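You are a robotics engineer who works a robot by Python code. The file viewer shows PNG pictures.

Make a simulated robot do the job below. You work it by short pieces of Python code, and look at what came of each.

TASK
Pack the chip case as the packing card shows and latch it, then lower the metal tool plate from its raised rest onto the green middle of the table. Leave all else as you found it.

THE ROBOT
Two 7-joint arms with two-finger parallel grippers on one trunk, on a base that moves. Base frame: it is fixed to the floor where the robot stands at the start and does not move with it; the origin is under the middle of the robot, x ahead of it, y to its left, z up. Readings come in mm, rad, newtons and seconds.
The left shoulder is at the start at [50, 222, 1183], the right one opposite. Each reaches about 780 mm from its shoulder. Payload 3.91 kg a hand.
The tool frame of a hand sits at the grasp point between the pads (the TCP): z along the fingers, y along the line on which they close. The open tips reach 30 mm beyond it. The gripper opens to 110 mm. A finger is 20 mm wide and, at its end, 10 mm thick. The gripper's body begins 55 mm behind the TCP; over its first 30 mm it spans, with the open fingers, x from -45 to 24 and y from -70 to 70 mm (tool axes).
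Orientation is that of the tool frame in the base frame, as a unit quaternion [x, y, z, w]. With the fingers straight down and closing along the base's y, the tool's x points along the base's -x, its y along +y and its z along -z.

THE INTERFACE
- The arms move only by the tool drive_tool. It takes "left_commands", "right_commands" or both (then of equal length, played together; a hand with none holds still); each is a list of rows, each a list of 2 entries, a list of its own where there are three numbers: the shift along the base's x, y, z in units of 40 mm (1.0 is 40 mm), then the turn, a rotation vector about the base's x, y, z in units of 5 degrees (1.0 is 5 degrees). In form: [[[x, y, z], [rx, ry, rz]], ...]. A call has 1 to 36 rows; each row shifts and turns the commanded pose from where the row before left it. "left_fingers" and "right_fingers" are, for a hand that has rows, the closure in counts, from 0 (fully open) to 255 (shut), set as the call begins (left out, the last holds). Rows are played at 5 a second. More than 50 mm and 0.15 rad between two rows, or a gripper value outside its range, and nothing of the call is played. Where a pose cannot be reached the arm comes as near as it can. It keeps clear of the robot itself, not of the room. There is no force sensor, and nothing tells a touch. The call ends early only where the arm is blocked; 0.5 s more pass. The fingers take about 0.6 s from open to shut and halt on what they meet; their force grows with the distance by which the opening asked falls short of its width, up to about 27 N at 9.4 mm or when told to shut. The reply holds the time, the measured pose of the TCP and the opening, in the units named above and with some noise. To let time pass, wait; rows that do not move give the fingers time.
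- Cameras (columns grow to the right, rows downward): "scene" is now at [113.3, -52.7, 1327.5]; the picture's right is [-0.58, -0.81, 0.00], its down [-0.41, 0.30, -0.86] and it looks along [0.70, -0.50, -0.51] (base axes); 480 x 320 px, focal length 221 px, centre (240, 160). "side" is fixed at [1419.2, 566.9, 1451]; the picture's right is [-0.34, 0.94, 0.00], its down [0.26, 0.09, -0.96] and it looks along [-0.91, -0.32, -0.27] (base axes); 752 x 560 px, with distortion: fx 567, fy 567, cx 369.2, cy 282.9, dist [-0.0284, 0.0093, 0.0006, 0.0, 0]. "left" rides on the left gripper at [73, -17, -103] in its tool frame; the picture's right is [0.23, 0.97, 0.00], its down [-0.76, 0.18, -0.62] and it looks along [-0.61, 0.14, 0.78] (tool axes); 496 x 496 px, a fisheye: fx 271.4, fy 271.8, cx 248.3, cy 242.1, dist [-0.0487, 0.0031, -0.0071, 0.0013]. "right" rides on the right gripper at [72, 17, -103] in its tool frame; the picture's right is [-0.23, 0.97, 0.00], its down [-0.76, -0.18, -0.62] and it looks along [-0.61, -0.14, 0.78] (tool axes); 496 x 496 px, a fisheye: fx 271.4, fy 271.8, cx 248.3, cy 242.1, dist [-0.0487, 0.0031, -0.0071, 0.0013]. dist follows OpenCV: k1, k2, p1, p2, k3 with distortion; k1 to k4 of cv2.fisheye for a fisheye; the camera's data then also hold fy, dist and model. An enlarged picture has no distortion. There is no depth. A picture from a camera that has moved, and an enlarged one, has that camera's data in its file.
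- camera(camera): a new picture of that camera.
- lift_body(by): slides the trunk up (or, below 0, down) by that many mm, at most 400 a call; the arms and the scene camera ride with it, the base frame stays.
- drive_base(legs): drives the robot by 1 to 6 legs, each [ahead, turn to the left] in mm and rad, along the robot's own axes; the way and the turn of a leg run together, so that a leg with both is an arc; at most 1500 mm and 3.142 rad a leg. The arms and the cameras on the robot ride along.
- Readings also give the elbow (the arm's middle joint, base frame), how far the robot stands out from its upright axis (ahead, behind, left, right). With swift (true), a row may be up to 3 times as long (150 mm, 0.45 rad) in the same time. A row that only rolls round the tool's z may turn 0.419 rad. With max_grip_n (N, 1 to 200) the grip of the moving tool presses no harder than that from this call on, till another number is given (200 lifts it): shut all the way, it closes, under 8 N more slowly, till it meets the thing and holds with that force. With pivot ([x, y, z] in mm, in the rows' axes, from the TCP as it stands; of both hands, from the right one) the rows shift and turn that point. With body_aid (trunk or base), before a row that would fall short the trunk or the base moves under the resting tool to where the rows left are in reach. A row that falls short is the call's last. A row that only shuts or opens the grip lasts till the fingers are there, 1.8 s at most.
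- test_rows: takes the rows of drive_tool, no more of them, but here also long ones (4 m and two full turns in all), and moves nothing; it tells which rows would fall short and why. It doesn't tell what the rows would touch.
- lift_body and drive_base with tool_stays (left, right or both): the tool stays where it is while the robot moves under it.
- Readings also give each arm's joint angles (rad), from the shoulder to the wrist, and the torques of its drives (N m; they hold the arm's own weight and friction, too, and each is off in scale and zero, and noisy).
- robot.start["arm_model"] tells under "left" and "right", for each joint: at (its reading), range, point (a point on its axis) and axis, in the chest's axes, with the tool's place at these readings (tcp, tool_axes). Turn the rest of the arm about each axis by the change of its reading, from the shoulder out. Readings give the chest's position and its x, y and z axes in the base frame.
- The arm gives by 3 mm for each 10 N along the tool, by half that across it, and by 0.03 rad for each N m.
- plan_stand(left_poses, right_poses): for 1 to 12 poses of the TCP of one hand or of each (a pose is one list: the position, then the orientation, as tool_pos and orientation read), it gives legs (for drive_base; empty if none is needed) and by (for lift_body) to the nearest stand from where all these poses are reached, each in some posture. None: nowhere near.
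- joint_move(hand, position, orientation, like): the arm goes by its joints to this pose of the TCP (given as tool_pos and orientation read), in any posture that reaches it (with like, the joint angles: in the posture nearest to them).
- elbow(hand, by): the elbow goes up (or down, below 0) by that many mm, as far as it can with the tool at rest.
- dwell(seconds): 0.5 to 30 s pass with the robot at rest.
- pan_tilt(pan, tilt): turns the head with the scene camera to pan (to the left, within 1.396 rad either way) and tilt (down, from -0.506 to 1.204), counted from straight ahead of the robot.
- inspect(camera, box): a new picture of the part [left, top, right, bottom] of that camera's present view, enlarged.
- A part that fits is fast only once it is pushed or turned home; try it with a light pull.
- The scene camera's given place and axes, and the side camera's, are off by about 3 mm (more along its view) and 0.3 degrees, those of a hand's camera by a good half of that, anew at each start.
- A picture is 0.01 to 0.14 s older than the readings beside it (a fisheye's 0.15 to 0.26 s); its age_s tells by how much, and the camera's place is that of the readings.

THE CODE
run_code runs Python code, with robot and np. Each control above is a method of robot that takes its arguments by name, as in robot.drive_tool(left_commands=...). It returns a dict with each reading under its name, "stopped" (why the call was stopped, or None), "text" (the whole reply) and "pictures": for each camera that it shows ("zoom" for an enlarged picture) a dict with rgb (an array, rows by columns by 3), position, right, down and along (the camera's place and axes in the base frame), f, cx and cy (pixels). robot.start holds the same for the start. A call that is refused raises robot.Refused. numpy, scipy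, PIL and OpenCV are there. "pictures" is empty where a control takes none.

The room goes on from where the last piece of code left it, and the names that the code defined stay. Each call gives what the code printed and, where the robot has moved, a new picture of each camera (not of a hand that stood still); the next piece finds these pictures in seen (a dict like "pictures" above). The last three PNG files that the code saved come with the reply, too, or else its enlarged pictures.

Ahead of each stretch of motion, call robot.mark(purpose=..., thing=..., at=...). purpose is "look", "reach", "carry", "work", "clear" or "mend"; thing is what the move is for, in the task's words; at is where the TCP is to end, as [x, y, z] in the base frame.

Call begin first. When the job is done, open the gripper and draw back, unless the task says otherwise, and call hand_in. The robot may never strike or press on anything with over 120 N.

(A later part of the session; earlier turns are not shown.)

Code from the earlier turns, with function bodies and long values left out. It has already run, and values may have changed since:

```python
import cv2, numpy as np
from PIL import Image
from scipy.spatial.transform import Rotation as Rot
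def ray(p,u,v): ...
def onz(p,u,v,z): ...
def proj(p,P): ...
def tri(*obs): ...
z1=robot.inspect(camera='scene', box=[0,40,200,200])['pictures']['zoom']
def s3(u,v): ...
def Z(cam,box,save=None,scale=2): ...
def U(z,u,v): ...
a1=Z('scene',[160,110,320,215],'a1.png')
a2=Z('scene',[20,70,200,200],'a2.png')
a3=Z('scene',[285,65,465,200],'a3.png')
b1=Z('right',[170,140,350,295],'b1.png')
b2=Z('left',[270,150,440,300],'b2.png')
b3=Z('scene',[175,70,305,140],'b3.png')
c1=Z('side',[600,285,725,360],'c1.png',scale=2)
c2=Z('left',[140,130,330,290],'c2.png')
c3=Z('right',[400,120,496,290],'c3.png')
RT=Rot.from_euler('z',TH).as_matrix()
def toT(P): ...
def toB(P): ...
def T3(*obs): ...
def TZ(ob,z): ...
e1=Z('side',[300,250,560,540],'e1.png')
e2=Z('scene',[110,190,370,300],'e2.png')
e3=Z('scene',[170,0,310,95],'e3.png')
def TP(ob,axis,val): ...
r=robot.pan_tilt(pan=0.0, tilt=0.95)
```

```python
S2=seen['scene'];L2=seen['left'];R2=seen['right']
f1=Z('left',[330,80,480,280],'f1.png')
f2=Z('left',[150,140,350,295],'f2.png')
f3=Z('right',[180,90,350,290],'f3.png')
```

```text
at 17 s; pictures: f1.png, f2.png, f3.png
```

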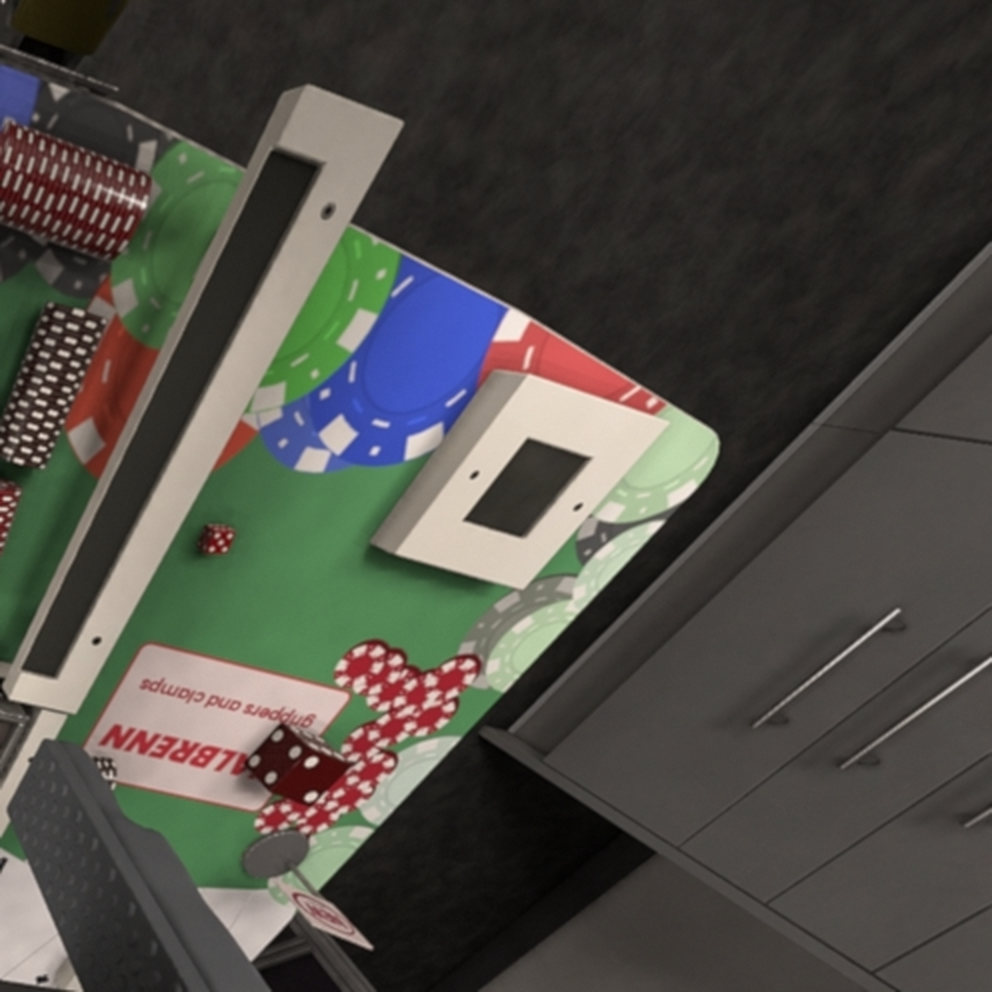

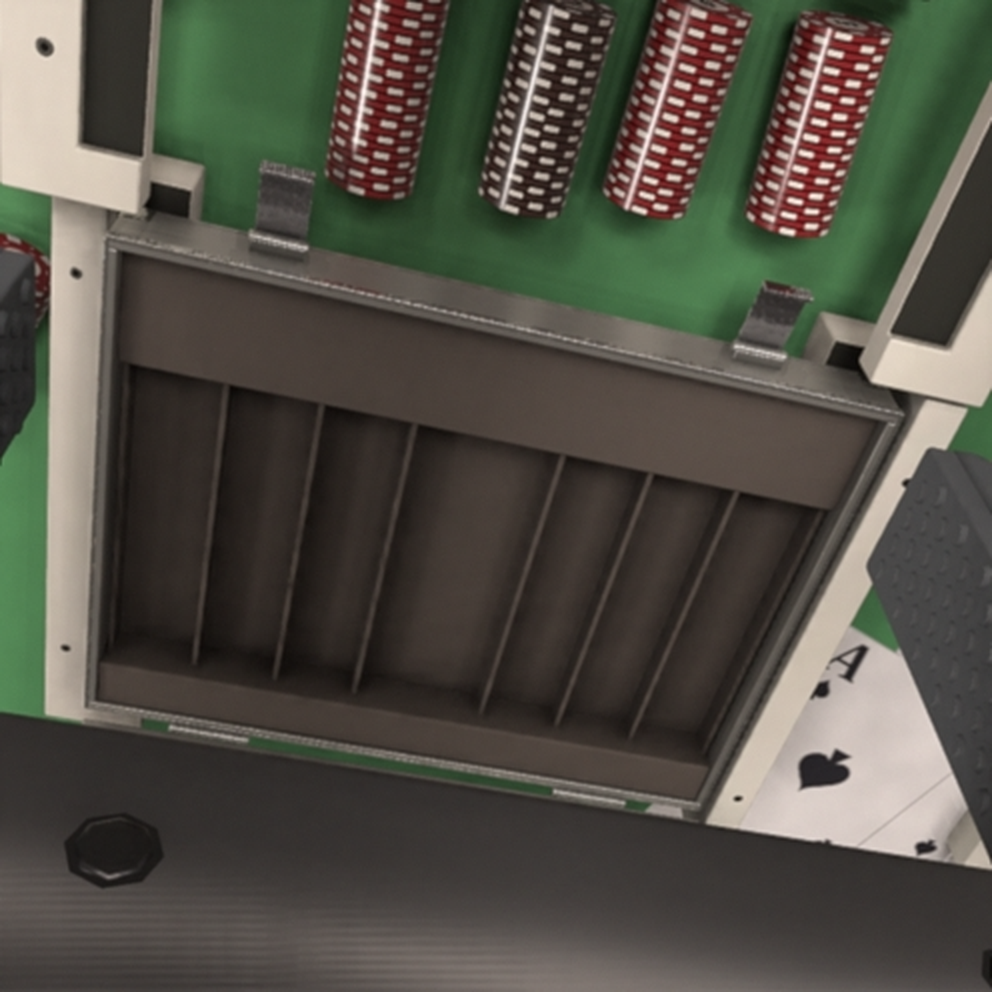

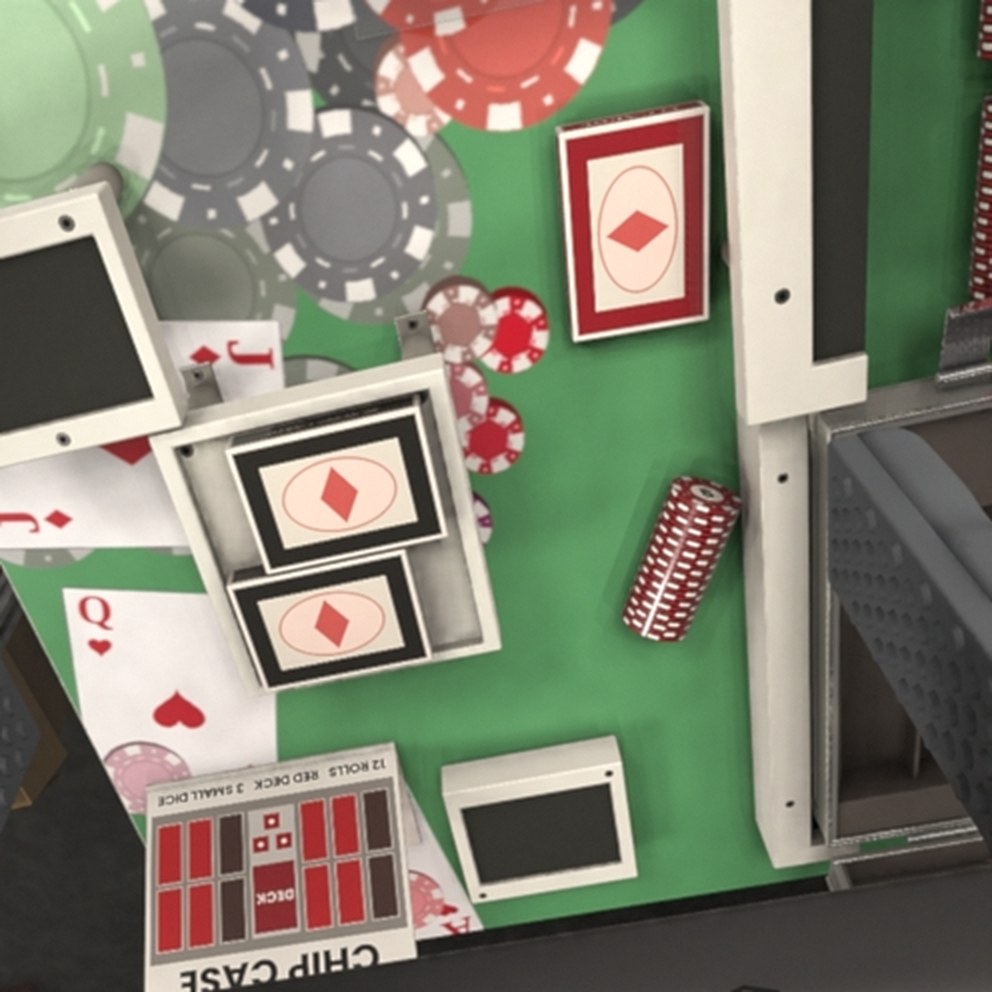

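```python
from scipy import ndimage as ndi
from scipy.optimize import least_squares
LM={'LRn':(458,210,938),'LRf':(689,209,938),'RRn':(458,-186,938),'RRf':(687,-187,938),'LSn':(790,209,936),'LSf':(1010,209,936),'RSn':(790,-183,911),'RSf':(1010,-183,911)}
LM['LH1']=T3(U(a2,341,516),U(f1,474,474))[0]; LM['LH2']=T3(U(a2,184,516),U(f1,578,506))[0]
LM['RH1']=T3(U(a3,681,395),U(f3,66,221))[0]; LM['RH3']=T3(U(a3,661,309),U(f3,63,439))[0]
LM['BH1']=T3(U(a3,170,163),U(f3,608,773))[0]; LM['BH2']=T3(U(a3,254,122),U(f3,483,895))[0]
LM={k:np.array(v,float) for k,v in LM.items()}
print(LM)
def detect(z,P,search=9,dia=6):
    uv=proj(z,toB(P))[0]; H,W=z['rgb'].shape[:2]
    depth=(toB(P)-z['position'])@z['along']
    if depth<30: return None
    ppm=z['f']/depth
    R=int((search+dia)*ppm)+3
    u0,v0=int(round(uv[0])),int(round(uv[1]))
    if not(4<u0<W-4 and 4<v0<H-4): return None
    x0,x1,y0,y1=max(0,u0-R),min(W,u0+R+1),max(0,v0-R),min(H,v0+R+1)
    g=z['rgb'][y0:y1,x0:x1].astype(float).mean(2)
    hi=np.percentile(g,75)
    if hi<110: return None
    m=ndi.binary_fill_holes(g<hi*0.68)
    lab,n=ndi.label(m); best=None
    view=abs((toB(P)-z['position'])[2])/np.linalg.norm(toB(P)-z['position'])
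    exp=np.pi*(dia/2*ppm)**2*view*np.linalg.norm(toB(P)-z['position'])/depth
    for i in range(1,n+1):
        b=lab==i; a=b.sum()
        if b[0].any() or b[-1].any() or b[:,0].any() or b[:,-1].any(): continue
        if not 0.25*exp<a<2.0*exp: continue
        ring=ndi.binary_dilation(b,iterations=3)&~ndi.binary_dilation(b,iterations=1)
        if np.percentile(g[ring],15)<hi*0.75: continue
        w=np.clip((np.median(g[ring])-g)/(hi*0.45),0,1); w[ndi.binary_erosion(b)]=1; w*=ndi.binary_dilation(b,iterations=1)
        cy,cx=ndi.center_of_mass(w); d=np.hypot(cx+x0-uv[0],cy+y0-uv[1])/ppm
        if d<search and (best is None or d<best[0]): best=(d,cx+x0,cy+y0)
    return None if best is None else best[1:]
OBS=[]  # (cam, viewid, stand, name, pos, R(3x3 rows right/down/along), dir in cam)
def addobs(cam,vid,stand,name,z,u,v):
    Rm=np.array([z['right'],z['down'],z['along']],float)
    o,d=ray(z,u,v)
    OBS.append((cam,vid,stand,name,o,Rm,np.linalg.solve(Rm.T,d)))
def scan(cam,vid,stand,p=None):
    p=p or robot.camera(camera=cam)['pictures'][cam]; H,W=p['rgb'].shape[:2]; got=[]
    for k,P in LM.items():
        if not k[0].isupper(): continue
        c=toB(P)-p['position']
        if c@p['along']<0.45*np.linalg.norm(c): continue
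        u,v=proj(p,toB(P))[0]
        if not(6<u<W-6 and 6<v<H-6): continue
        hw,hh=W/12,H/12
        box=[max(0,u-hw),max(0,v-hh),min(W,u+hw),min(H,v+hh)]
        try: z=robot.inspect(camera=cam,box=[int(b) for b in box])['pictures']['zoom']
        except Exception as e: continue
        d=detect(z,P)
        if d: addobs(cam,vid,stand,k,z,*d); got.append(k)
    return got
for cam,vid,zs in [('scene','S1',[a1,b3,a2,a3]),('left','L1',[c2,b2]),('right','R1',[b1,c3])]:
    got=[]
    for k,P in LM.items():
        for z in zs:
            d=detect(z,P)
            if d: addobs(cam,vid,1,k,z,*d); got.append(k); break
    print(vid,got)
for cam in ('scene','left','right','side'): print(cam,scan(cam,cam+'2',0))
Image.fromarray(np.zeros((8,8,3),np.uint8)).save('nil.png')
```

```text
{'LRn': array([458., 210., 938.]), 'LRf': array([689., 209., 938.]), 'RRn': array([ 458., -186.,  938.]), 'RRf': array([ 687., -187.,  938.]), 'LSn': array([790., 209., 936.]), 'LSf': array([1010.,  209.,  936.]), 'RSn': array([ 790., -183.,  911.]), 'RSf': array([1010., -183.,  911.]), 'LH1': array([541.1, 420.2, 890.5]), 'LH2': array([541.4, 505.5, 890. ]), 'RH1': array([ 586.7, -472.2,  945.4]), 'RH3': array([ 671.8, -510.7,  946.1]), 'BH1': array([ 967.2, -287.2,  896.9]), 'BH2': array([1052. , -383.7,  897.2])}
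S1 ['LRn', 'LRf', 'RRn', 'RRf', 'LSn', 'LSf', 'RSf', 'LH1', 'LH2', 'RH1', 'RH3']
L1 ['LRn', 'LRf', 'RRn', 'RRf', 'LH1', 'LH2']
R1 ['LRn', 'LRf', 'RRn', 'RRf', 'LSn', 'RSn', 'LH1', 'LH2', 'RH1', 'RH3']
scene ['LRn', 'LRf', 'RRn', 'RRf', 'LSn', 'LSf', 'RSn', 'RSf', 'LH1', 'BH1', 'BH2']
left ['LRn', 'LRf', 'RRn', 'RRf', 'LSf', 'RSn', 'RSf', 'LH1', 'LH2', 'RH1']
right ['LRf', 'RRn', 'RRf', 'LSn', 'LSf', 'RSn', 'RSf', 'RH1', 'RH3', 'BH1', 'BH2']
side ['LRf', 'RRn', 'RRf', 'LSn', 'LSf', 'RSn', 'RSf', 'LH1', 'LH2', 'RH1']
at 17 s; pictures: nil.png
```

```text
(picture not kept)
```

```python
CAMS=['scene','left','right','side']
CAL={c:np.zeros(6) for c in CAMS}; STAND={}
def corr(cam,o,Rm,cal=None):
    cal=CAL[cam] if cal is None else cal
    u,_,vt=np.linalg.svd(Rm); Rn=u@vt
    return o+Rn.T@cal[3:], Rn.T@Rot.from_rotvec(cal[:3]).as_matrix()
def BA(verbose=True,cur=0):
    names=sorted({o[3] for o in OBS}); vids=sorted({o[1] for o in OBS}); stands=sorted({o[2] for o in OBS}-{cur})
    ni={n:i for i,n in enumerate(names)}; vi={n:i for i,n in enumerate(vids)}; si={n:i for i,n in enumerate(stands)}
    nL,nV,nS=len(names),len(vids),len(stands)
    ci=np.array([CAMS.index(o[0]) for o in OBS]); li=np.array([ni[o[3]] for o in OBS]); wi=np.array([vi[o[1]] for o in OBS]); ss=np.array([si.get(o[2],nS) for o in OBS])
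    Oo=np.array([o[4] for o in OBS]); Rn=np.array([corr(o[0],o[4],o[5],np.zeros(6))[1] for o in OBS]); Dd=np.array([o[6]/np.linalg.norm(o[6]) for o in OBS])
    sig=np.array([{'scene':0.0005,'left':0.0006,'right':0.0006,'side':0.0003}[o[0]] for o in OBS])
    pr=np.array([[.0052]*3+[3,3,5],[.003]*3+[1.8]*3,[.003]*3+[1.8]*3,[.0052]*3+[3,3,5]])
    def un(x):
        return x[:24].reshape(4,6), x[24:24+3*nL].reshape(-1,3), x[24+3*nL:24+3*nL+6*nV].reshape(-1,6), np.vstack([x[24+3*nL+6*nV:].reshape(-1,3),np.zeros((1,3))])
    def res(x,raw=False):
        c,L,V,S=un(x); cc=c[ci]+V[wi]
        P=toB(L[li]); s=S[ss]; q=P-Oo
        P=P+np.c_[s[:,0]-s[:,2]*q[:,1],s[:,1]+s[:,2]*q[:,0],0*q[:,0]]
        pc=np.einsum('nij,ni->nj',Rn,P-Oo)-cc[:,3:]
        pc=Rot.from_rotvec(-cc[:,:3]).apply(pc); dist=np.linalg.norm(pc,axis=1)
        e=np.cross(pc/dist[:,None],Dd)
        if raw: return np.linalg.norm(e,axis=1)*dist
        e=e/np.hypot(sig,0.15/dist)[:,None]
        n=np.linalg.norm(e,axis=1); e=e*(np.sqrt(np.log1p((n/2)**2))*2/np.maximum(n,1e-9))[:,None]
        return np.r_[e.ravel(),(c/pr).ravel(),(V/np.array([.0012]*3+[.4]*3)).ravel(),(S[:-1]/np.array([2,2,.003])).ravel(),((L-L0)/50).ravel()]
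    L0=np.array([LM[n] for n in names])
    x0=np.r_[np.concatenate([CAL[c] for c in CAMS]),L0.ravel(),np.zeros(6*nV+3*nS)]
    sol=least_squares(res,x0,x_scale='jac',max_nfev=30)
    c,L,V,S=un(sol.x)
    for i,k in enumerate(CAMS): CAL[k]=c[i].copy()
    for n in names: LM[n]=L[ni[n]].copy()
    for k in stands: STAND[k]=S[si[k]]
    global VIEW; VIEW={v:V[vi[v]] for v in vids}
    e=res(sol.x,True)
    if verbose:
        for k in CAMS: print(k,np.degrees(CAL[k][:3]),CAL[k][3:])
        print('stands',STAND); print('rms mm',np.sqrt((e**2).mean()),'max',e.max(),OBS[e.argmax()][:4])
        for n in names: print(n,LM[n].round(1),end='; ')
        print()
    return V
V=BA(); print(np.abs(V).max(0))
```

```text
scene [-0.27   0.169  0.067] [-1.758  0.747  1.394]
left [0.029 0.07  0.049] [-0.917  0.203 -0.569]
right [-0.042 -0.016 -0.027] [ 0.344  0.16  -0.362]
side [ 0.088 -0.112  0.067] [ 0.171  0.206 -0.428]
stands {1: array([-0.365, -0.546,  0.001])}
rms mm 0.15835913492222164 max 0.5128474418114133 ('right', 'R1', 1, 'RH3')
BH1 [ 971.5 -289.2  889.4]; BH2 [1058.8 -386.6  889.4]; LH1 [540.2 420.6 889.1]; LH2 [540.6 505.3 889.2]; LRf [687.1 206.1 939. ]; LRn [457.2 207.4 939. ]; LSf [1007.1  204.5  936.9]; LSn [787.3 205.7 936.8]; RH1 [ 587.7 -475.3  939.6]; RH3 [ 673.7 -514.6  939.6]; RRf [ 685.2 -187.8  939.3]; RRn [ 457.2 -186.4  939.5]; RSf [1005.3 -183.4  909. ]; RSn [ 785.2 -182.2  909.2]; 
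[0.001 0.001 0.    0.156 0.213 0.448]
at 17 s; pictures: none, as the robot has not moved
```

```python
LB={k:toB(v) for k,v in LM.items()}
O=toB([0,12.9,0]); TH=1.2627; RT=Rot.from_euler('z',TH).as_matrix()
LM={k:toT(v) for k,v in LB.items()}
print({k:v.round(1).tolist() for k,v in LM.items()})
def fix(z,cam,vid=None,stand=None):
    z=dict(z); Rm=np.array([z['right'],z['down'],z['along']],float)
    cal=CAL[cam]+(VIEW[vid] if vid in VIEW else 0)
    o,Rc=corr(cam,np.array(z['position'],float),Rm,cal)
    if stand in STAND:
        s=STAND[stand]; o=o-np.array([s[0],s[1],0]); Rc=Rot.from_euler('z',-s[2]).as_matrix()@Rc
    z['position']=o; z['right'],z['down'],z['along']=Rc.T
    return z
def ZC(cam,box,save=None,scale=2,vid=None):
    return fix(Z(cam,box,save,scale),cam,vid)
def boxfor(cam,pts,pad=4):
    p=robot.camera(camera=cam)['pictures'][cam]; H,W=p['rgb'].shape[:2]
    uv=proj(p,toB(np.array(pts,float)))
    return [int(max(0,uv[:,0].min()-pad)),int(max(0,uv[:,1].min()-pad)),int(min(W,uv[:,0].max()+pad)),int(min(H,uv[:,1].max()+pad))]
def ortho(z,h,fr,lr,res=3,grid=20):
    f=np.arange(fr[1],fr[0],-1/res); l=np.arange(lr[1],lr[0],-1/res)
    F,L=np.meshgrid(f,l,indexing='ij'); P=toB(np.stack([F,L,F*0+h],-1).reshape(-1,3))
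    uv=proj(z,P).reshape(*F.shape,2).astype(np.float32) if z.get('dist') is not None else None
    if uv is None:
        c=(P-z['position'])@np.array([z['right'],z['down'],z['along']]).T
        uv=(c[:,:2]/c[:,2:]*z['f']+[z['cx'],z['cy']]).reshape(*F.shape,2).astype(np.float32)
    im=cv2.remap(z['rgb'],uv[...,0],uv[...,1],cv2.INTER_CUBIC)
    if grid:
        for ff in np.arange(np.ceil(fr[0]/grid)*grid,fr[1],grid):
            y=int(round((fr[1]-ff)*res)); cv2.putText(im,str(int(ff)),(0,y+4),0,0.4,(0,255,255),1)
            for ll in np.arange(np.ceil(lr[0]/grid)*grid,lr[1],grid):
                x=int(round((lr[1]-ll)*res)); cv2.circle(im,(x,y),1,(0,255,255),-1)
        for ll in np.arange(np.ceil(lr[0]/grid)*grid,lr[1],grid):
            x=int(round((lr[1]-ll)*res)); cv2.putText(im,str(int(ll)),(x-12,10),0,0.4,(0,255,255),1)
    return im
def gam(im,g=0.55): return (255*(im/255.)**g).astype(np.uint8)
def save(n,im): Image.fromarray(im).save(n)
g1=ZC('scene',[150,85,235,175],vid='scene2'); g2=ZC('scene',[230,85,315,175],vid='scene2')
g0=ZC('scene',[155,88,315,185],vid='scene2')
f2c=fix(f2,'left','left2'); c1c=fix(c1,'side','side2'); b3c=fix(b3,'scene','S1',1)
save('g0.png',np.array(Image.fromarray(gam(g0['rgb'])).resize((1440,960),Image.LANCZOS))); g0['scale']=3
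for nm,ob in {'blk back-left':[U(b3c,90,365),U(c1c,657,309),U(f2c,840,508)],
 'div3 front':[U(c1c,538,461),U(f2c,562,457)],'div4 front':[U(c1c,466,540),U(f2c,415,425)],
 'div3 back':[U(b3c,392,214),U(f2c,483,712)],'div4 back':[U(b3c,521,214),U(f2c,355,691)],
 'div3 floor back':[U(b3c,395,243),U(f2c,483,692)],
 'FL':[U(b3c,48,417),U(c1c,430,234),U(f2c,902,417)],'FR':[U(b3c,851,417),U(c1c,20,604),U(f2c,108,238)],'BR':[U(b3c,776,169),U(c1c,1423,888),U(f2c,86,712)]}.items(): print(nm,T3(*ob))
```

```text
{'LRn': [456.2, 196.9, 939.0], 'LRf': [686.1, 196.9, 939.0], 'RRn': [458.3, -196.9, 939.5], 'RRf': [686.3, -197.0, 939.3], 'LSn': [786.2, 197.0, 936.8], 'LSf': [1006.1, 196.9, 936.9], 'RSn': [786.3, -191.0, 909.2], 'RSf': [1006.3, -191.0, 909.0], 'LH1': [538.1, 410.5, 889.1], 'LH2': [537.9, 495.2, 889.2], 'RH1': [590.3, -485.0, 939.6], 'RH3': [676.5, -523.9, 939.6], 'BH1': [973.1, -296.9, 889.4], 'BH2': [1061.0, -393.9, 889.4]}
blk back-left (array([815.2, 176.7, 923.5]), [2.0, 0.9, 2.3])
div3 front (array([818.7,  39. , 920.5]), [0.9, 0.9])
div4 front (array([818.4, -32.4, 920.3]), [0.8, 0.8])
div3 back (array([988.7,  40.2, 920.8]), [0.7, 0.7])
div4 back (array([991.1, -31.7, 919.7]), [0.1, 0.1])
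div3 floor back (array([988.5,  39.6, 904.1]), [1.3, 1.3])
FL (array([758.1, 182.3, 930.8]), [0.9, 1.2, 0.5])
FR (array([ 756.2, -173.3,  931.8]), [0.1, 1.0, 1.0])
BR (array([1027.5, -174.9,  931.7]), [2.1, 0.7, 2.4])
at 17 s; pictures: g0.png
```

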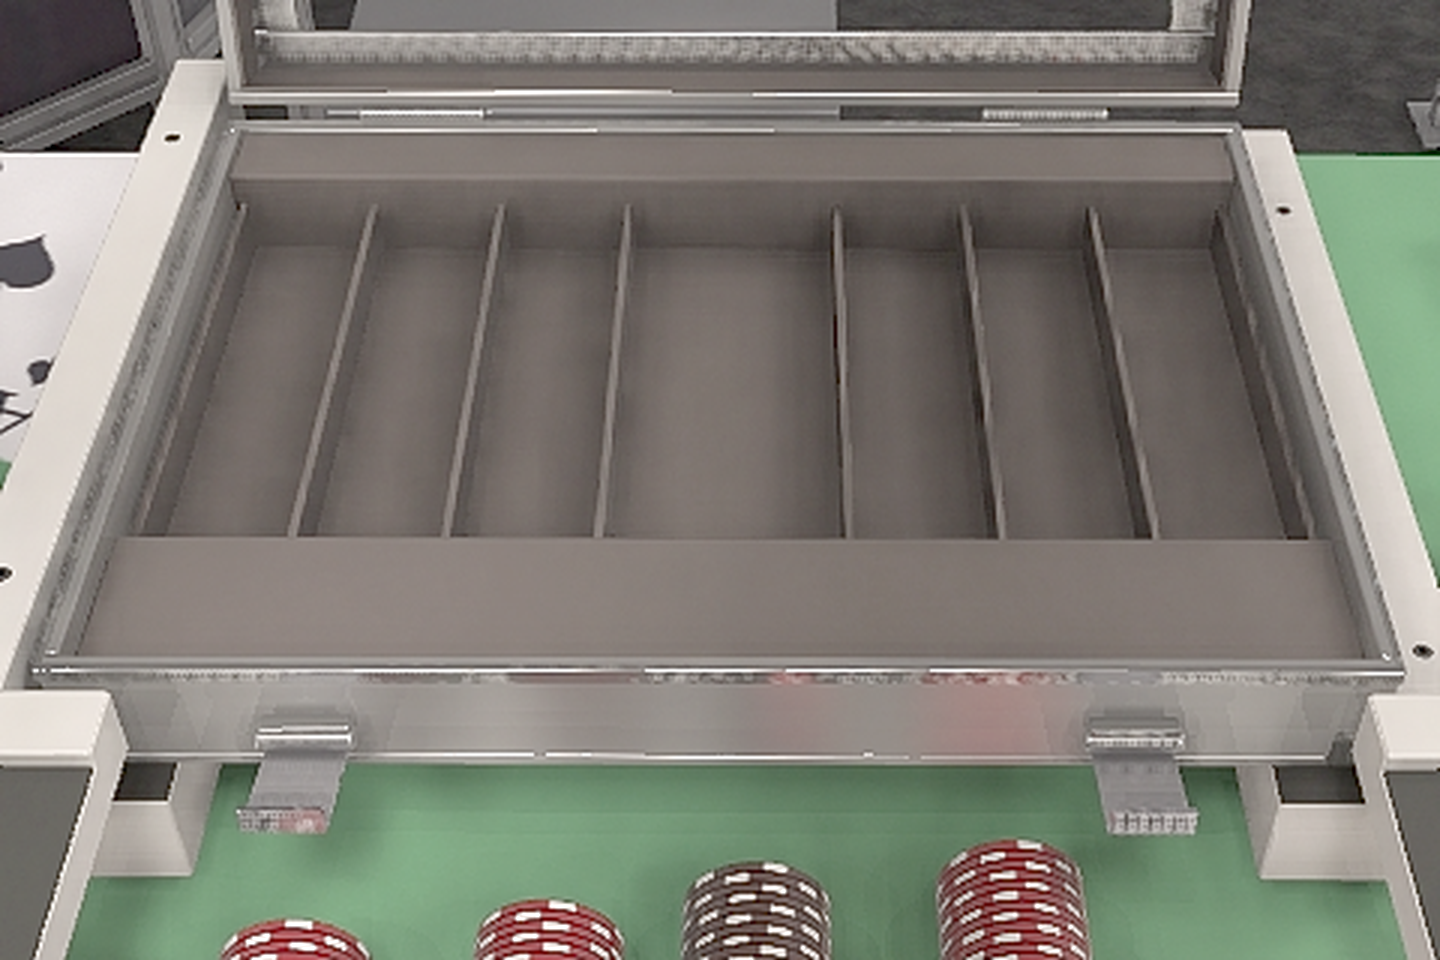

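```python
def rayT(ob):
    o,d=ray(*ob); return toT(o), d@RT
def planecut(obA,obB,obS):
    o,d1=rayT(obA); _,d2=rayT(obB); n=np.cross(d1,d2); o2,d=rayT(obS)
    return np.round(o2+d*((o-o2)@n)/(d@n),1)
for (a,b,s) in [((374,205),(293,535),(618,372)),((501,205),(447,535),(578,416)),((628,205),(599,535),(538,461)),((836,206),(848,535),(466,540)),((964,207),(1001,535),(418,592)),((1091,207),(1155,535),(370,646))]:
    P=planecut(U(g0,*a),U(g0,*b),U(c1c,*s)); print(P, TZ(U(g0,*a),P[2]))
print('front block edge',planecut(U(g0,120,538),U(g0,1330,541),U(c1c,657,309)),planecut(U(g0,120,538),U(g0,1330,541),U(c1c,342,657)))
print('back block edge',planecut(U(g0,232,180),U(g0,1232,181),U(c1c,1452,422)),planecut(U(g0,232,180),U(g0,1232,181),U(c1c,1245,840)))
print('floor at div3 front', TP(U(c1c,530,530),1,37.5), 'floor back by head',[TP(U(g0,730,248),0,f) for f in (993,995,997)])
print('FL',T3(U(g0,28,668),U(c1c,430,234)),'FR',T3(U(g0,1404,676),U(c1c,20,604)),'BR',T3(U(g0,1240,124),U(c1c,1423,888)))
print('latch L hook',T3(U(g0,237,812),U(f2c,812,290)),T3(U(g0,332,812),U(f2c,765,282)))
print('latch R hook',T3(U(g0,1110,815),U(f2c,315,171)),T3(U(g0,1197,815),U(f2c,262,161)))
print('latch L pivot',T3(U(g0,257,737),U(f2c,786,357)),T3(U(g0,353,737),U(f2c,734,347)))
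print('latch R pivot',T3(U(g0,1087,738),U(f2c,308,246)),T3(U(g0,1184,738),U(f2c,250,235)))
h1=ZC('scene',boxfor('scene',[(440,150,860),(440,-120,860),(730,150,900),(730,-120,900)]),vid='scene2')
h2=ZC('left',boxfor('left',[(440,150,860),(440,-120,860),(730,150,900),(730,-120,900)]),vid='left2')
save('o1.png',np.hstack([ortho(h1,879,(440,740),(-130,170),2.5),ortho(h2,879,(440,740),(-130,170),2.5)]))
```

```text
[817.5 127.7 919.4] [992.5 128.1 919.4]
[817.5  83.5 919.5] [992.6  84.2 919.5]
[817.8  39.8 919.7] [992.5  40.2 919.7]
[817.6 -31.6 919.6] [992.4 -31.7 919.6]
[817.3 -75.6 919.3] [992.5 -76.  919.3]
[ 817.4 -119.8  919.4] [ 992.5 -120.   919.4]
front block edge [816.1 176.9 923.3] [ 816.5 -142.2  923.2]
back block edge [992.9 175.7 928.8] [ 994.  -159.4  928.9]
floor at div3 front [818.5  37.5 902.7] floor back by head [array([993. ,   5.1, 902. ]), array([995. ,   5.2, 900.7]), array([997. ,   5.2, 899.3])]
FL (array([758.1, 184.4, 930.7]), [0.6, 0.6]) FR (array([ 755.3, -173.8,  931.4]), [0.0, 0.0]) BR (array([1026.8, -174.8,  931.6]), [0.1, 0.1])
latch L hook (array([712.7, 121.3, 925.4]), [1.0, 1.0]) (array([714.2,  99.4, 924.3]), [0.2, 0.2])
latch R hook (array([712.6, -93.9, 925.6]), [0.6, 0.6]) (array([ 714.1, -115.6,  924.1]), [0.3, 0.3])
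latch L pivot (array([749.5, 126.2, 912.9]), [0.0, 0.0]) (array([750.8, 101.4, 911.6]), [0.2, 0.2])
latch R pivot (array([748.4, -93.1, 914.7]), [0.3, 0.3]) (array([ 749.6, -118.4,  913.6]), [0.2, 0.2])
at 17 s; pictures: o1.png
```

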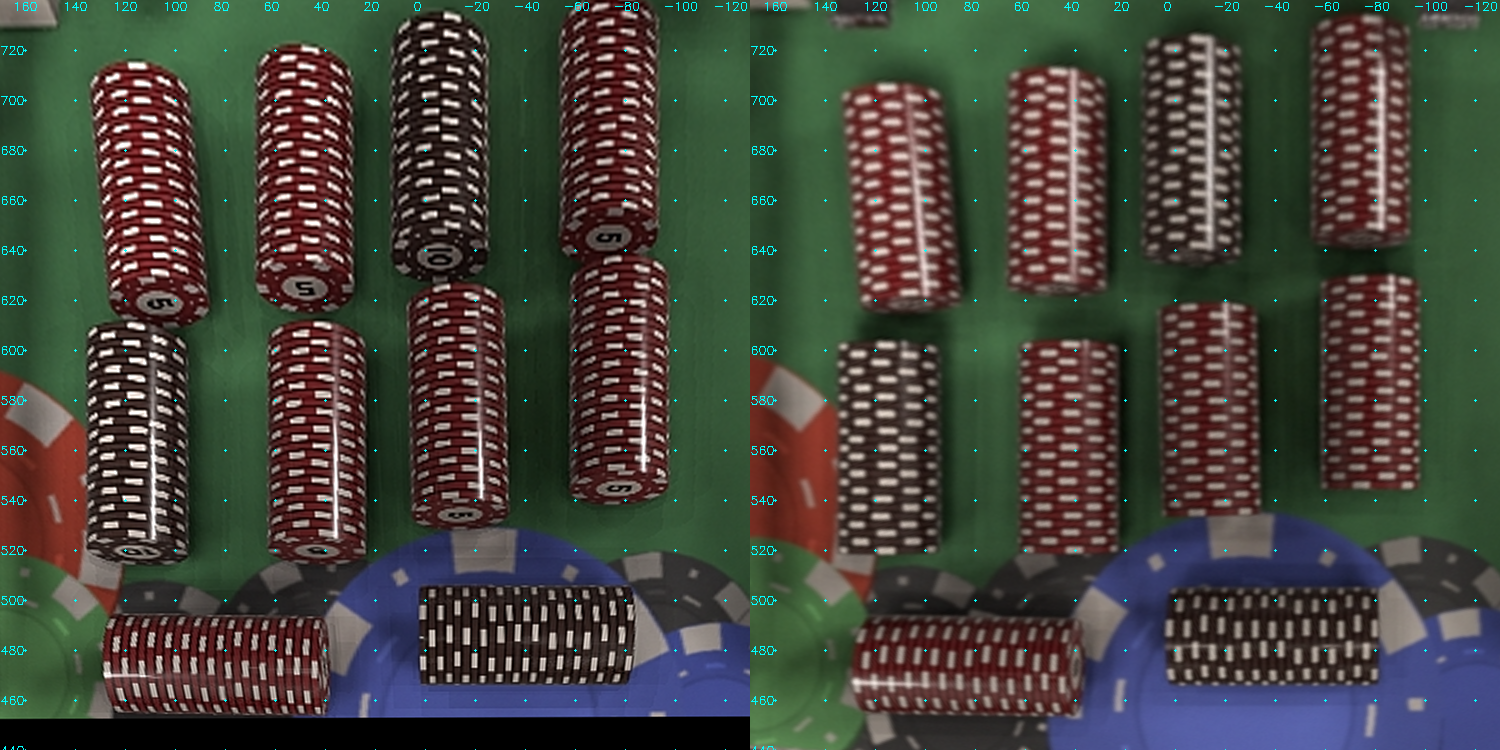

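```python
i1=ZC('right',boxfor('right',[(590,-170,860),(590,-320,860),(930,-170,900),(930,-320,900)]),vid='right2')
i2=ZC('scene',boxfor('scene',[(590,-170,900),(590,-320,860),(930,-170,900),(930,-320,860)]),vid='scene2')
i3=ZC('scene',boxfor('scene',[(590,190,900),(590,340,860),(930,190,900),(930,340,860)]),vid='scene2')
save('o2.png',np.hstack([ortho(i1,878.5,(590,930),(-320,-170),2.5),ortho(i2,878.5,(590,930),(-320,-170),2.5),ortho(i1,939,(590,930),(-320,-170),2.5),ortho(i3,878.5,(590,930),(190,340),2.5)]))
i4=ZC('side',[490,65,615,195],'i4.png',1)
```

```text
at 17 s; pictures: o2.png, i4.png
```

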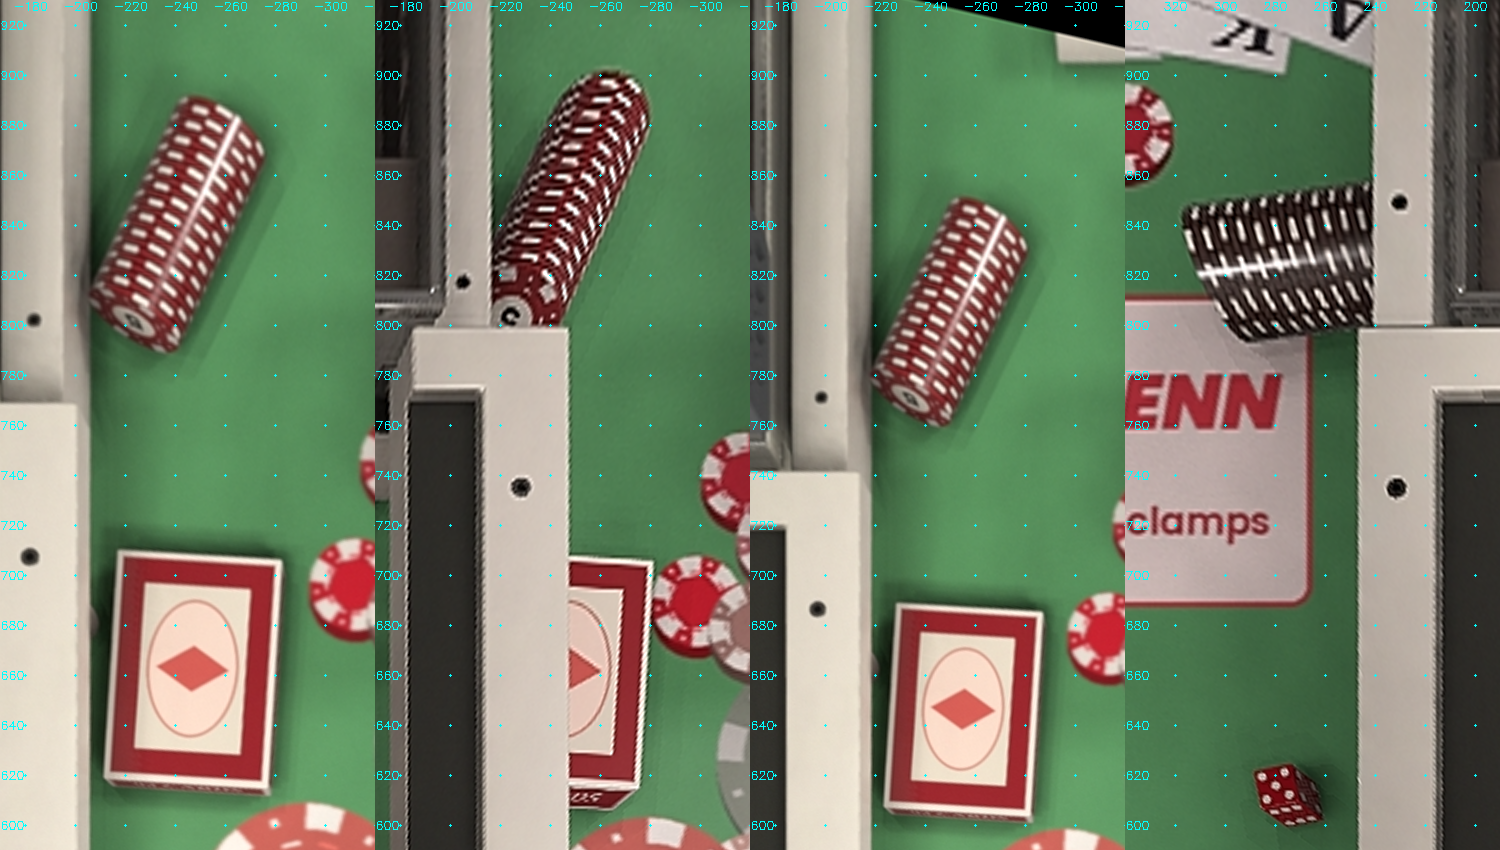

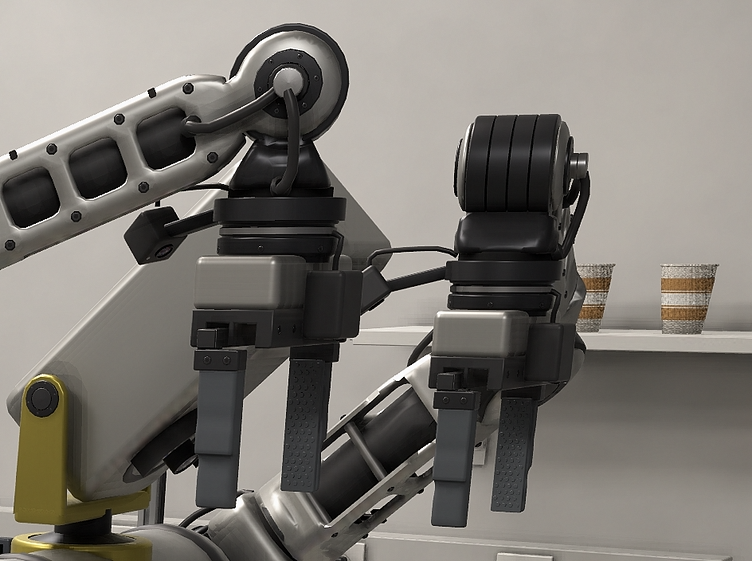

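```python
AM=robot.start['arm_model']; ST=r
def state():
    return ST
def fk(hand,q,full=False):
    m=AM[hand]; R=np.eye(3); t=np.zeros(3); pts=[]; axs=[]
    for i in range(7):
        a=np.array(m['axis'][i]); a=a/np.linalg.norm(a); p=np.array(m['point'][i])
        pts.append(R@p+t); axs.append(R@a)
        Ri=Rot.from_rotvec(a*(q[i]-m['at'][i])).as_matrix()
        t=R@(p-Ri@p)+t; R=R@Ri
    P=R@np.array(m['tcp'])+t; Rt=R@np.array(m['tool_axes']).T
    return (P,Rt,np.array(pts),np.array(axs)) if full else (P,Rt)
def chest():
    return toT(ST['chest position']), RT.T@np.array(ST['chest axes']).T
def ik(hand,P,R,q0,ch=None,w=0.0,iters=80):
    c,Rc=ch or chest(); Pc=Rc.T@(np.array(P)-c); Rg=Rc.T@R
    rg=np.array(AM[hand]['range']); q=np.clip(np.array(q0,float),rg[:,0],rg[:,1]); mid=rg.mean(1); half=(rg[:,1]-rg[:,0])/2
    for it in range(iters):
        p,Rt,pts,axs=fk(hand,q,True)
        e=np.r_[(Pc-p)/200,Rot.from_matrix(Rg@Rt.T).as_rotvec()]
        J=np.vstack([np.cross(axs,p-pts).T/200,axs.T]); Ji=J.T@np.linalg.inv(J@J.T+1e-3*np.eye(6))
        dq=Ji@e
        if it<iters-12: dq+=(np.eye(7)-Ji@J)@(-w*((q-mid)/half)**3)
        dq*=min(1,0.3/max(1e-9,np.abs(dq).max())); q=np.clip(q+dq,rg[:,0],rg[:,1])
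        if w==0 and np.abs(e).max()<1e-4: break
    p,Rt,pts,axs=fk(hand,q,True)
    return q,np.linalg.norm(Pc-p)+200*Rot.from_matrix(Rg@Rt.T).magnitude(),Rc@pts[3]+c,np.minimum(q-rg[:,0],rg[:,1]-q).min()
R0=np.diag([-1.,1,-1])
def ori(yaw=0,pitch=0,tilt=0):
    return Rot.from_euler('z',yaw,degrees=True).as_matrix()@Rot.from_euler('x',tilt,degrees=True).as_matrix()@Rot.from_euler('y',-pitch,degrees=True).as_matrix()@R0
def pose(hand,s=None):
    s=s or ST
    return toT(s[hand+'_tool_pos']), RT.T@Rot.from_quat(s[hand+'_orientation']).as_matrix()
print(chest())
for h in ('left','right'):
    c,Rc=chest(); P,Rt=fk(h,ST[h+'_joint angles']); print(Rc@P+c,pose(h)[0])
def gtool(pitch,d=7.5):
    p=np.radians(pitch); zg=30-(d-10*np.sin(p))/np.cos(p)
    a=np.array([-np.cos(p),0,np.sin(p)]); fw=min((30-zg)/max(np.sin(p),1e-6),10/np.cos(p)); bw=10/np.cos(p)
    return np.array([0,0,zg])+a*(fw-bw)/2
def tcp_for(G,yaw,pitch,tilt=0,d=7.5):
    R=ori(yaw,pitch,tilt); return np.array(G,float)-R@gtool(pitch,d),R
ROLLS={'A1':(661,111,6),'A2':(666,48,0.5),'A3':(678,-6,0),'A4':(686,-74,0),'B1':(561,115,0.5),'B2':(561,43,0),'B3':(576,-13,0.8),'B4':(586,-77,0),'C1':(475,83,-90),'C2':(486,-41,90),'E1':(826,264,-83),'E2':(842,-241,-24.7)}
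COL={1:150,2:106,3:62,5:-53.8,6:-97.8,7:-141.9}; FB,FF=948.6,862.0
PLAN=[('left','E1',1,FB,24),('left','B1',1,FF,12),('left','A1',2,FB,28),('left','C1',2,FF,12),('left','A2',3,FB,31),('left','B2',3,FF,14),
      ('right','E2',7,FB,24),('right','B4',7,FF,12),('right','A4',6,FB,29),('right','B3',6,FF,12),('right','A3',5,FB,32),('right','C2',5,FF,14)]
rng=np.random.default_rng(0)
for h,n,c,f,p in PLAN:
    s=1 if h=='left' else -1
    q0=np.array([0.6,0.9,-0.5*s,1.2,0,-0.8,0.]) 
    out=[]
    for P,R in (tcp_for([*ROLLS[n][:2],878.5],ROLLS[n][2],p),tcp_for([f,COL[c],936],0,p,14*s)):
        best=None
        for k in range(6):
            rg=np.array(AM[h]['range']); qq=rng.uniform(rg[:,0],rg[:,1])*0.7
            q,e,el,m=ik(h,P,R,qq,w=0.3,iters=60)
            if e<2 and (best is None or m>best[2]): best=(q,el,m)
        print(h,n,None if best is None else (best[0].round(2),best[1].round(),round(best[2],2)))
```

```text
(array([ 273.545,  -12.238, 1182.6  ]), array([[ 1.   , -0.006,  0.   ],
       [ 0.006,  1.   ,  0.   ],
       [ 0.   ,  0.   ,  1.   ]]))
[ 613.673  -46.907 1312.83 ] [ 614.759  -46.689 1313.4  ]
[ 582.866 -341.975 1345.947] [ 583.698 -341.175 1347.1  ]
left E1 (array([ 1.28,  0.79, -1.43,  1.07, -1.32,  1.27,  1.88]), array([ 536.,  409., 1122.]), np.float64(0.73))
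left E1 (array([ 1.35,  0.18, -1.27,  0.82,  0.8 , -1.39,  0.57]), array([ 612.,  248., 1123.]), np.float64(0.59))
left B1 (array([ 1.1 ,  0.76, -1.55,  2.45,  0.91, -1.65,  1.66]), array([ 525.,  403., 1079.]), np.float64(0.06))
left B1 (array([ 1.43,  0.35, -1.48,  1.18,  1.12, -1.59,  0.79]), array([ 606.,  295., 1145.]), np.float64(0.42))
left A1 (array([ 0.94,  0.69, -1.38,  2.26,  0.57, -1.69,  1.53]), array([ 520.,  385., 1043.]), np.float64(0.26))
left A1 (array([ 1.32,  0.11, -1.24,  0.84,  0.7 , -1.38,  0.65]), array([ 612.,  225., 1115.]), np.float64(0.51))
left C1 None
left C1 (array([ 1.44,  0.23, -1.49,  1.1 ,  1.12, -1.6 ,  0.83]), array([ 614.,  260., 1146.]), np.float64(0.41))
left A2 (array([ 0.98,  0.49, -1.45,  2.17,  0.5 , -1.72,  1.53]), array([ 548.,  334., 1032.]), np.float64(0.29))
left A2 (array([ 1.32,  0.01, -1.26,  0.78,  0.64, -1.35,  0.71]), array([ 612.,  195., 1115.]), np.float64(0.41))
left B2 (array([ 1.26,  0.44, -1.71,  2.33,  0.95, -1.65,  1.89]), array([ 584.,  322., 1094.]), np.float64(0.18))
left B2 (array([ 1.43,  0.12, -1.48,  1.04,  1.07, -1.6 ,  0.87]), array([ 617.,  226., 1143.]), np.float64(0.4))
right E2 (array([ 1.46,  0.68, -1.76,  1.52, -2.08,  1.22, -1.71]), array([ 568., -404., 1152.]), np.float64(0.79))
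right E2 (array([ 1.36,  0.12, -1.29,  0.77,  0.8 , -1.4 ,  0.61]), array([ 617., -248., 1126.]), np.float64(0.52))
right B4 (array([ 1.19,  0.52, -1.6 ,  2.27,  0.97, -1.65,  1.74]), array([ 574., -364., 1082.]), np.float64(0.24))
right B4 (array([ 1.43,  0.28, -1.47,  1.14,  1.11, -1.61,  0.83]), array([ 614., -296., 1144.]), np.float64(0.4))
right A4 (array([ 1.51,  0.46, -1.94,  2.11, -2.34,  1.37, -1.31]), array([ 600., -347., 1160.]), np.float64(0.41))
right A4 (array([ 1.33,  0.04, -1.25,  0.79,  0.68, -1.37,  0.69]), array([ 616., -226., 1117.]), np.float64(0.44))
right B3 (array([ 1.31,  0.27, -1.71,  2.14,  1.05, -1.6 ,  1.89]), array([ 607., -292., 1104.]), np.float64(0.37))
right B3 (array([ 1.62,  0.14, -1.83,  1.04, -1.71,  1.44, -2.23]), array([ 622., -253., 1192.]), np.float64(0.54))
right A3 (array([ 0.37, -0.  , -0.89,  1.99, -0.16, -1.87,  0.84]), array([ 444., -218.,  910.]), np.float64(0.14))
right A3 (array([ 1.33, -0.07, -1.27,  0.71,  0.62, -1.33,  0.74]), array([ 613., -191., 1118.]), np.float64(0.33))
right C2 (array([ 0.78,  0.52, -1.35,  2.46,  0.91, -1.69,  0.16]), array([ 516., -365.,  995.]), np.float64(0.06))
right C2 (array([ 1.41,  0.03, -1.44,  0.95,  1.02, -1.62,  0.88]), array([ 620., -220., 1138.]), np.float64(0.38))
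at 17 s; pictures: none, as the robot has not moved
```

```python
RR,RL,ZT=19.5,82.6,859.0
ROLLS={'A1':(660.6,110.8,6),'A2':(666.3,48.3,0.5),'A3':(677.8,-5.8,0),'A4':(686.3,-74,0),'B1':(560.8,115.2,0.5),'B2':(561.3,43,0),'B3':(575.8,-12.6,0.8),'B4':(586.3,-77.6,0),'C1':(474.5,81,-89),'C2':(486.5,-39.7,90),'E1':(826,264,-83),'E2':(842,-241,-24.7)}
CYL={k:(np.array([v[0],v[1],ZT+RR]),np.array([np.cos(np.radians(v[2])),np.sin(np.radians(v[2])),0])) for k,v in ROLLS.items()}
def bx(f0,f1,l0,l1,z0,z1,yaw=0): return (np.array([f0+f1,l0+l1,z0+z1])/2,np.abs(np.array([f1-f0,l1-l0,z1-z0]))/2,Rot.from_euler('z',yaw,degrees=True).as_matrix())
BOX={'table':bx(432,1120,-620,620,830,ZT),'railL':bx(432,742,163,213,916,939.3),'railR':bx(432,742,-213,-163,916,939.3),
 'postL':bx(676,697,187,207,ZT,917),'postR':bx(676,697,-207,-187,ZT,917),'postL0':bx(447,468,187,207,ZT,917),'postR0':bx(447,468,-207,-187,ZT,917),
 'supL':bx(745,1050,186,208,ZT,937),'supR':bx(745,1050,-202,-178,ZT,909.3),'supL2':bx(745,1050,150,186,ZT,889),'supR2':bx(745,1050,-178,-150,ZT,889),
 'floor':bx(756,1027,-175,184,889,902),'wallL':bx(756,1027,177,184,889,931.7),'wallR':bx(756,1027,-175,-168.5,889,931.7),'wallF':bx(756,763,-175,184,889,931.7),'wallB':bx(1020,1028,-175,184,889,931.7),
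 'blkF':bx(763,817,-169,177,889,923.4),'blkB':bx(992.7,1021,-169,177,889,929),
 'latchL':bx(711,756,98,126,908,927),'latchR':bx(711,756,-119,-92,908,927),
 'deck':bx(617,708,-279.5,-214.5,ZT,878,-3.3),'tray':bx(680,860,-450,-320,ZT,960),'newR':bx(520,535,-340,-245,ZT,925),'card':bx(900,1010,-600,-385,ZT,1040),
 'BH':bx(960,1072,-405,-285,ZT,890),'bigdie':bx(715,785,430,500,ZT,910),'newL':bx(800,880,480,600,ZT,1010),'bigdie2':bx(950,1080,350,480,ZT,940),'LH':bx(480,596,400,506,ZT,890),'RH':bx(575,690,-580,-470,ZT,940)}
for i,l in enumerate([172,128,84,40,-31.7,-75.8,-119.9,-164]): BOX['div%d'%i]=bx(817,993,l-1.1,l+1.1,900,919.6)
def lidbox(ang):
    Rl=Rot.from_euler('y',ang,degrees=True).as_matrix()
    return (np.array([1031,4.3,934])+Rl@np.array([-139,0,10]),np.array([136,179.5,12]),Rl)
BOX['lid']=lidbox(106)
def sdf(P,skip=()):
    best=(1e9,None)
    for k,(c,h,R) in BOX.items():
        if k in skip: continue
        q=np.abs((P-c)@R)-h; d=(np.linalg.norm(np.maximum(q,0),axis=1)+np.minimum(q.max(1),0)).min()
        if d<best[0]: best=(d,k)
    for k,(c,a) in CYL.items():
        if k in skip: continue
        s=(P-c)@a; q=np.c_[np.linalg.norm(P-c-s[:,None]*a,axis=1)-RR,np.abs(s)-RL/2]
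        d=(np.linalg.norm(np.maximum(q,0),axis=1)+np.minimum(q.max(1),0)).min()
        if d<best[0]: best=(d,k)
    return round(float(best[0]),1),best[1]
def boxpts(x0,x1,y0,y1,z0,z1,s):
    g=[np.linspace(a,b,max(2,int(abs(b-a)/s)+1)) for a,b in((x0,x1),(y0,y1),(z0,z1))]
    I=np.stack(np.meshgrid(*[np.arange(len(a)) for a in g],indexing='ij'),-1).reshape(-1,3)
    I=I[((I==0)|(I==np.array([len(a)-1 for a in g]))).any(1)]
    return np.c_[g[0][I[:,0]],g[1][I[:,1]],g[2][I[:,2]]]
import functools
@functools.lru_cache(None)
def gpts(hand,w):
    p=[]
    for s in (1,-1):
        p+=[boxpts(-10,10,s*w/2,s*(w/2+10),2,30,1.5),boxpts(-11,11,s*w/2,s*(w/2+17),-55,3,4)]
    cy=-17 if hand=='left' else 17
    p+=[boxpts(-45,26,-70,70,-115,-55,7),boxpts(-38,38,-38,38,-228,-115,12),boxpts(62,100,cy-18,cy+18,-132,-92,8)]
    return np.vstack(p)
def rollpts(G,a):
    u=np.cross(a,[0,1,0]); u/=np.linalg.norm(u); v=np.cross(a,u); t=np.linspace(0,2*np.pi,48,endpoint=False)
    return np.vstack([G+a*s+RR*(np.outer(np.cos(t),u)+np.outer(np.sin(t),v)) for s in np.linspace(-RL/2,RL/2,12)])
def clear(hand,poses,w,held=None,skip=()):
    pts=gpts(hand,w); out=min(((sdf(pts@R.T+P,skip),i) for i,(P,R) in enumerate(poses)),key=lambda x:x[0][0])
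    if held is None: return out
    return out,min(((sdf(held@R.T+P,skip),i) for i,(P,R) in enumerate(poses)),key=lambda x:x[0][0])
def drawl(im,z,P,col,s=1,closed=True):
    P=np.array(P,float)
    if ((toB(P)-z['position'])@z['along']).min()<10: return
    uv=(proj(z,toB(P))+.5)*s-.5
    if np.abs(uv).max()<1e4: cv2.polylines(im,[np.round(uv*16).astype(np.int32)],closed,col,1,cv2.LINE_AA,4)
def drawcyl(im,z,c,a,s=1,col=(0,255,255)):
    u=np.cross(a,[0,0,1]); u/=np.linalg.norm(u); v=np.cross(a,u); t=np.linspace(0,2*np.pi,40)
    for e in (-1,1): drawl(im,z,c+a*e*RL/2+RR*(np.outer(np.cos(t),u)+np.outer(np.sin(t),v)),col,s)
    w=toT(z['position'])-c; w-=a*(w@a); D=np.linalg.norm(w); w/=D; n=np.cross(a,w)
    for e in (-1,1):
        o=RR*(w*RR/D+e*n*np.sqrt(1-(RR/D)**2)); drawl(im,z,[c+o-a*RL/2,c+o+a*RL/2],col,s)
def up(z,s,g=1): 
    im=Image.fromarray(gam(z['rgb'],g)); return np.array(im.resize((int(im.width*s),int(im.height*s)),Image.LANCZOS))
ims=[]
for z in (h2,i1):
    im=up(z,1.5)
    for c,a in CYL.values(): drawcyl(im,z,c,a,1.5)
    ims.append(im)
save('v1.png',np.hstack(ims))
ims=[]
for z in (i3,i2):
    im=up(z,1.5)
    for c,a in CYL.values(): drawcyl(im,z,c,a,1.5)
    ims.append(im)
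save('v2.png',np.hstack(ims))
```

```text
at 17 s; pictures: v1.png, v2.png
```

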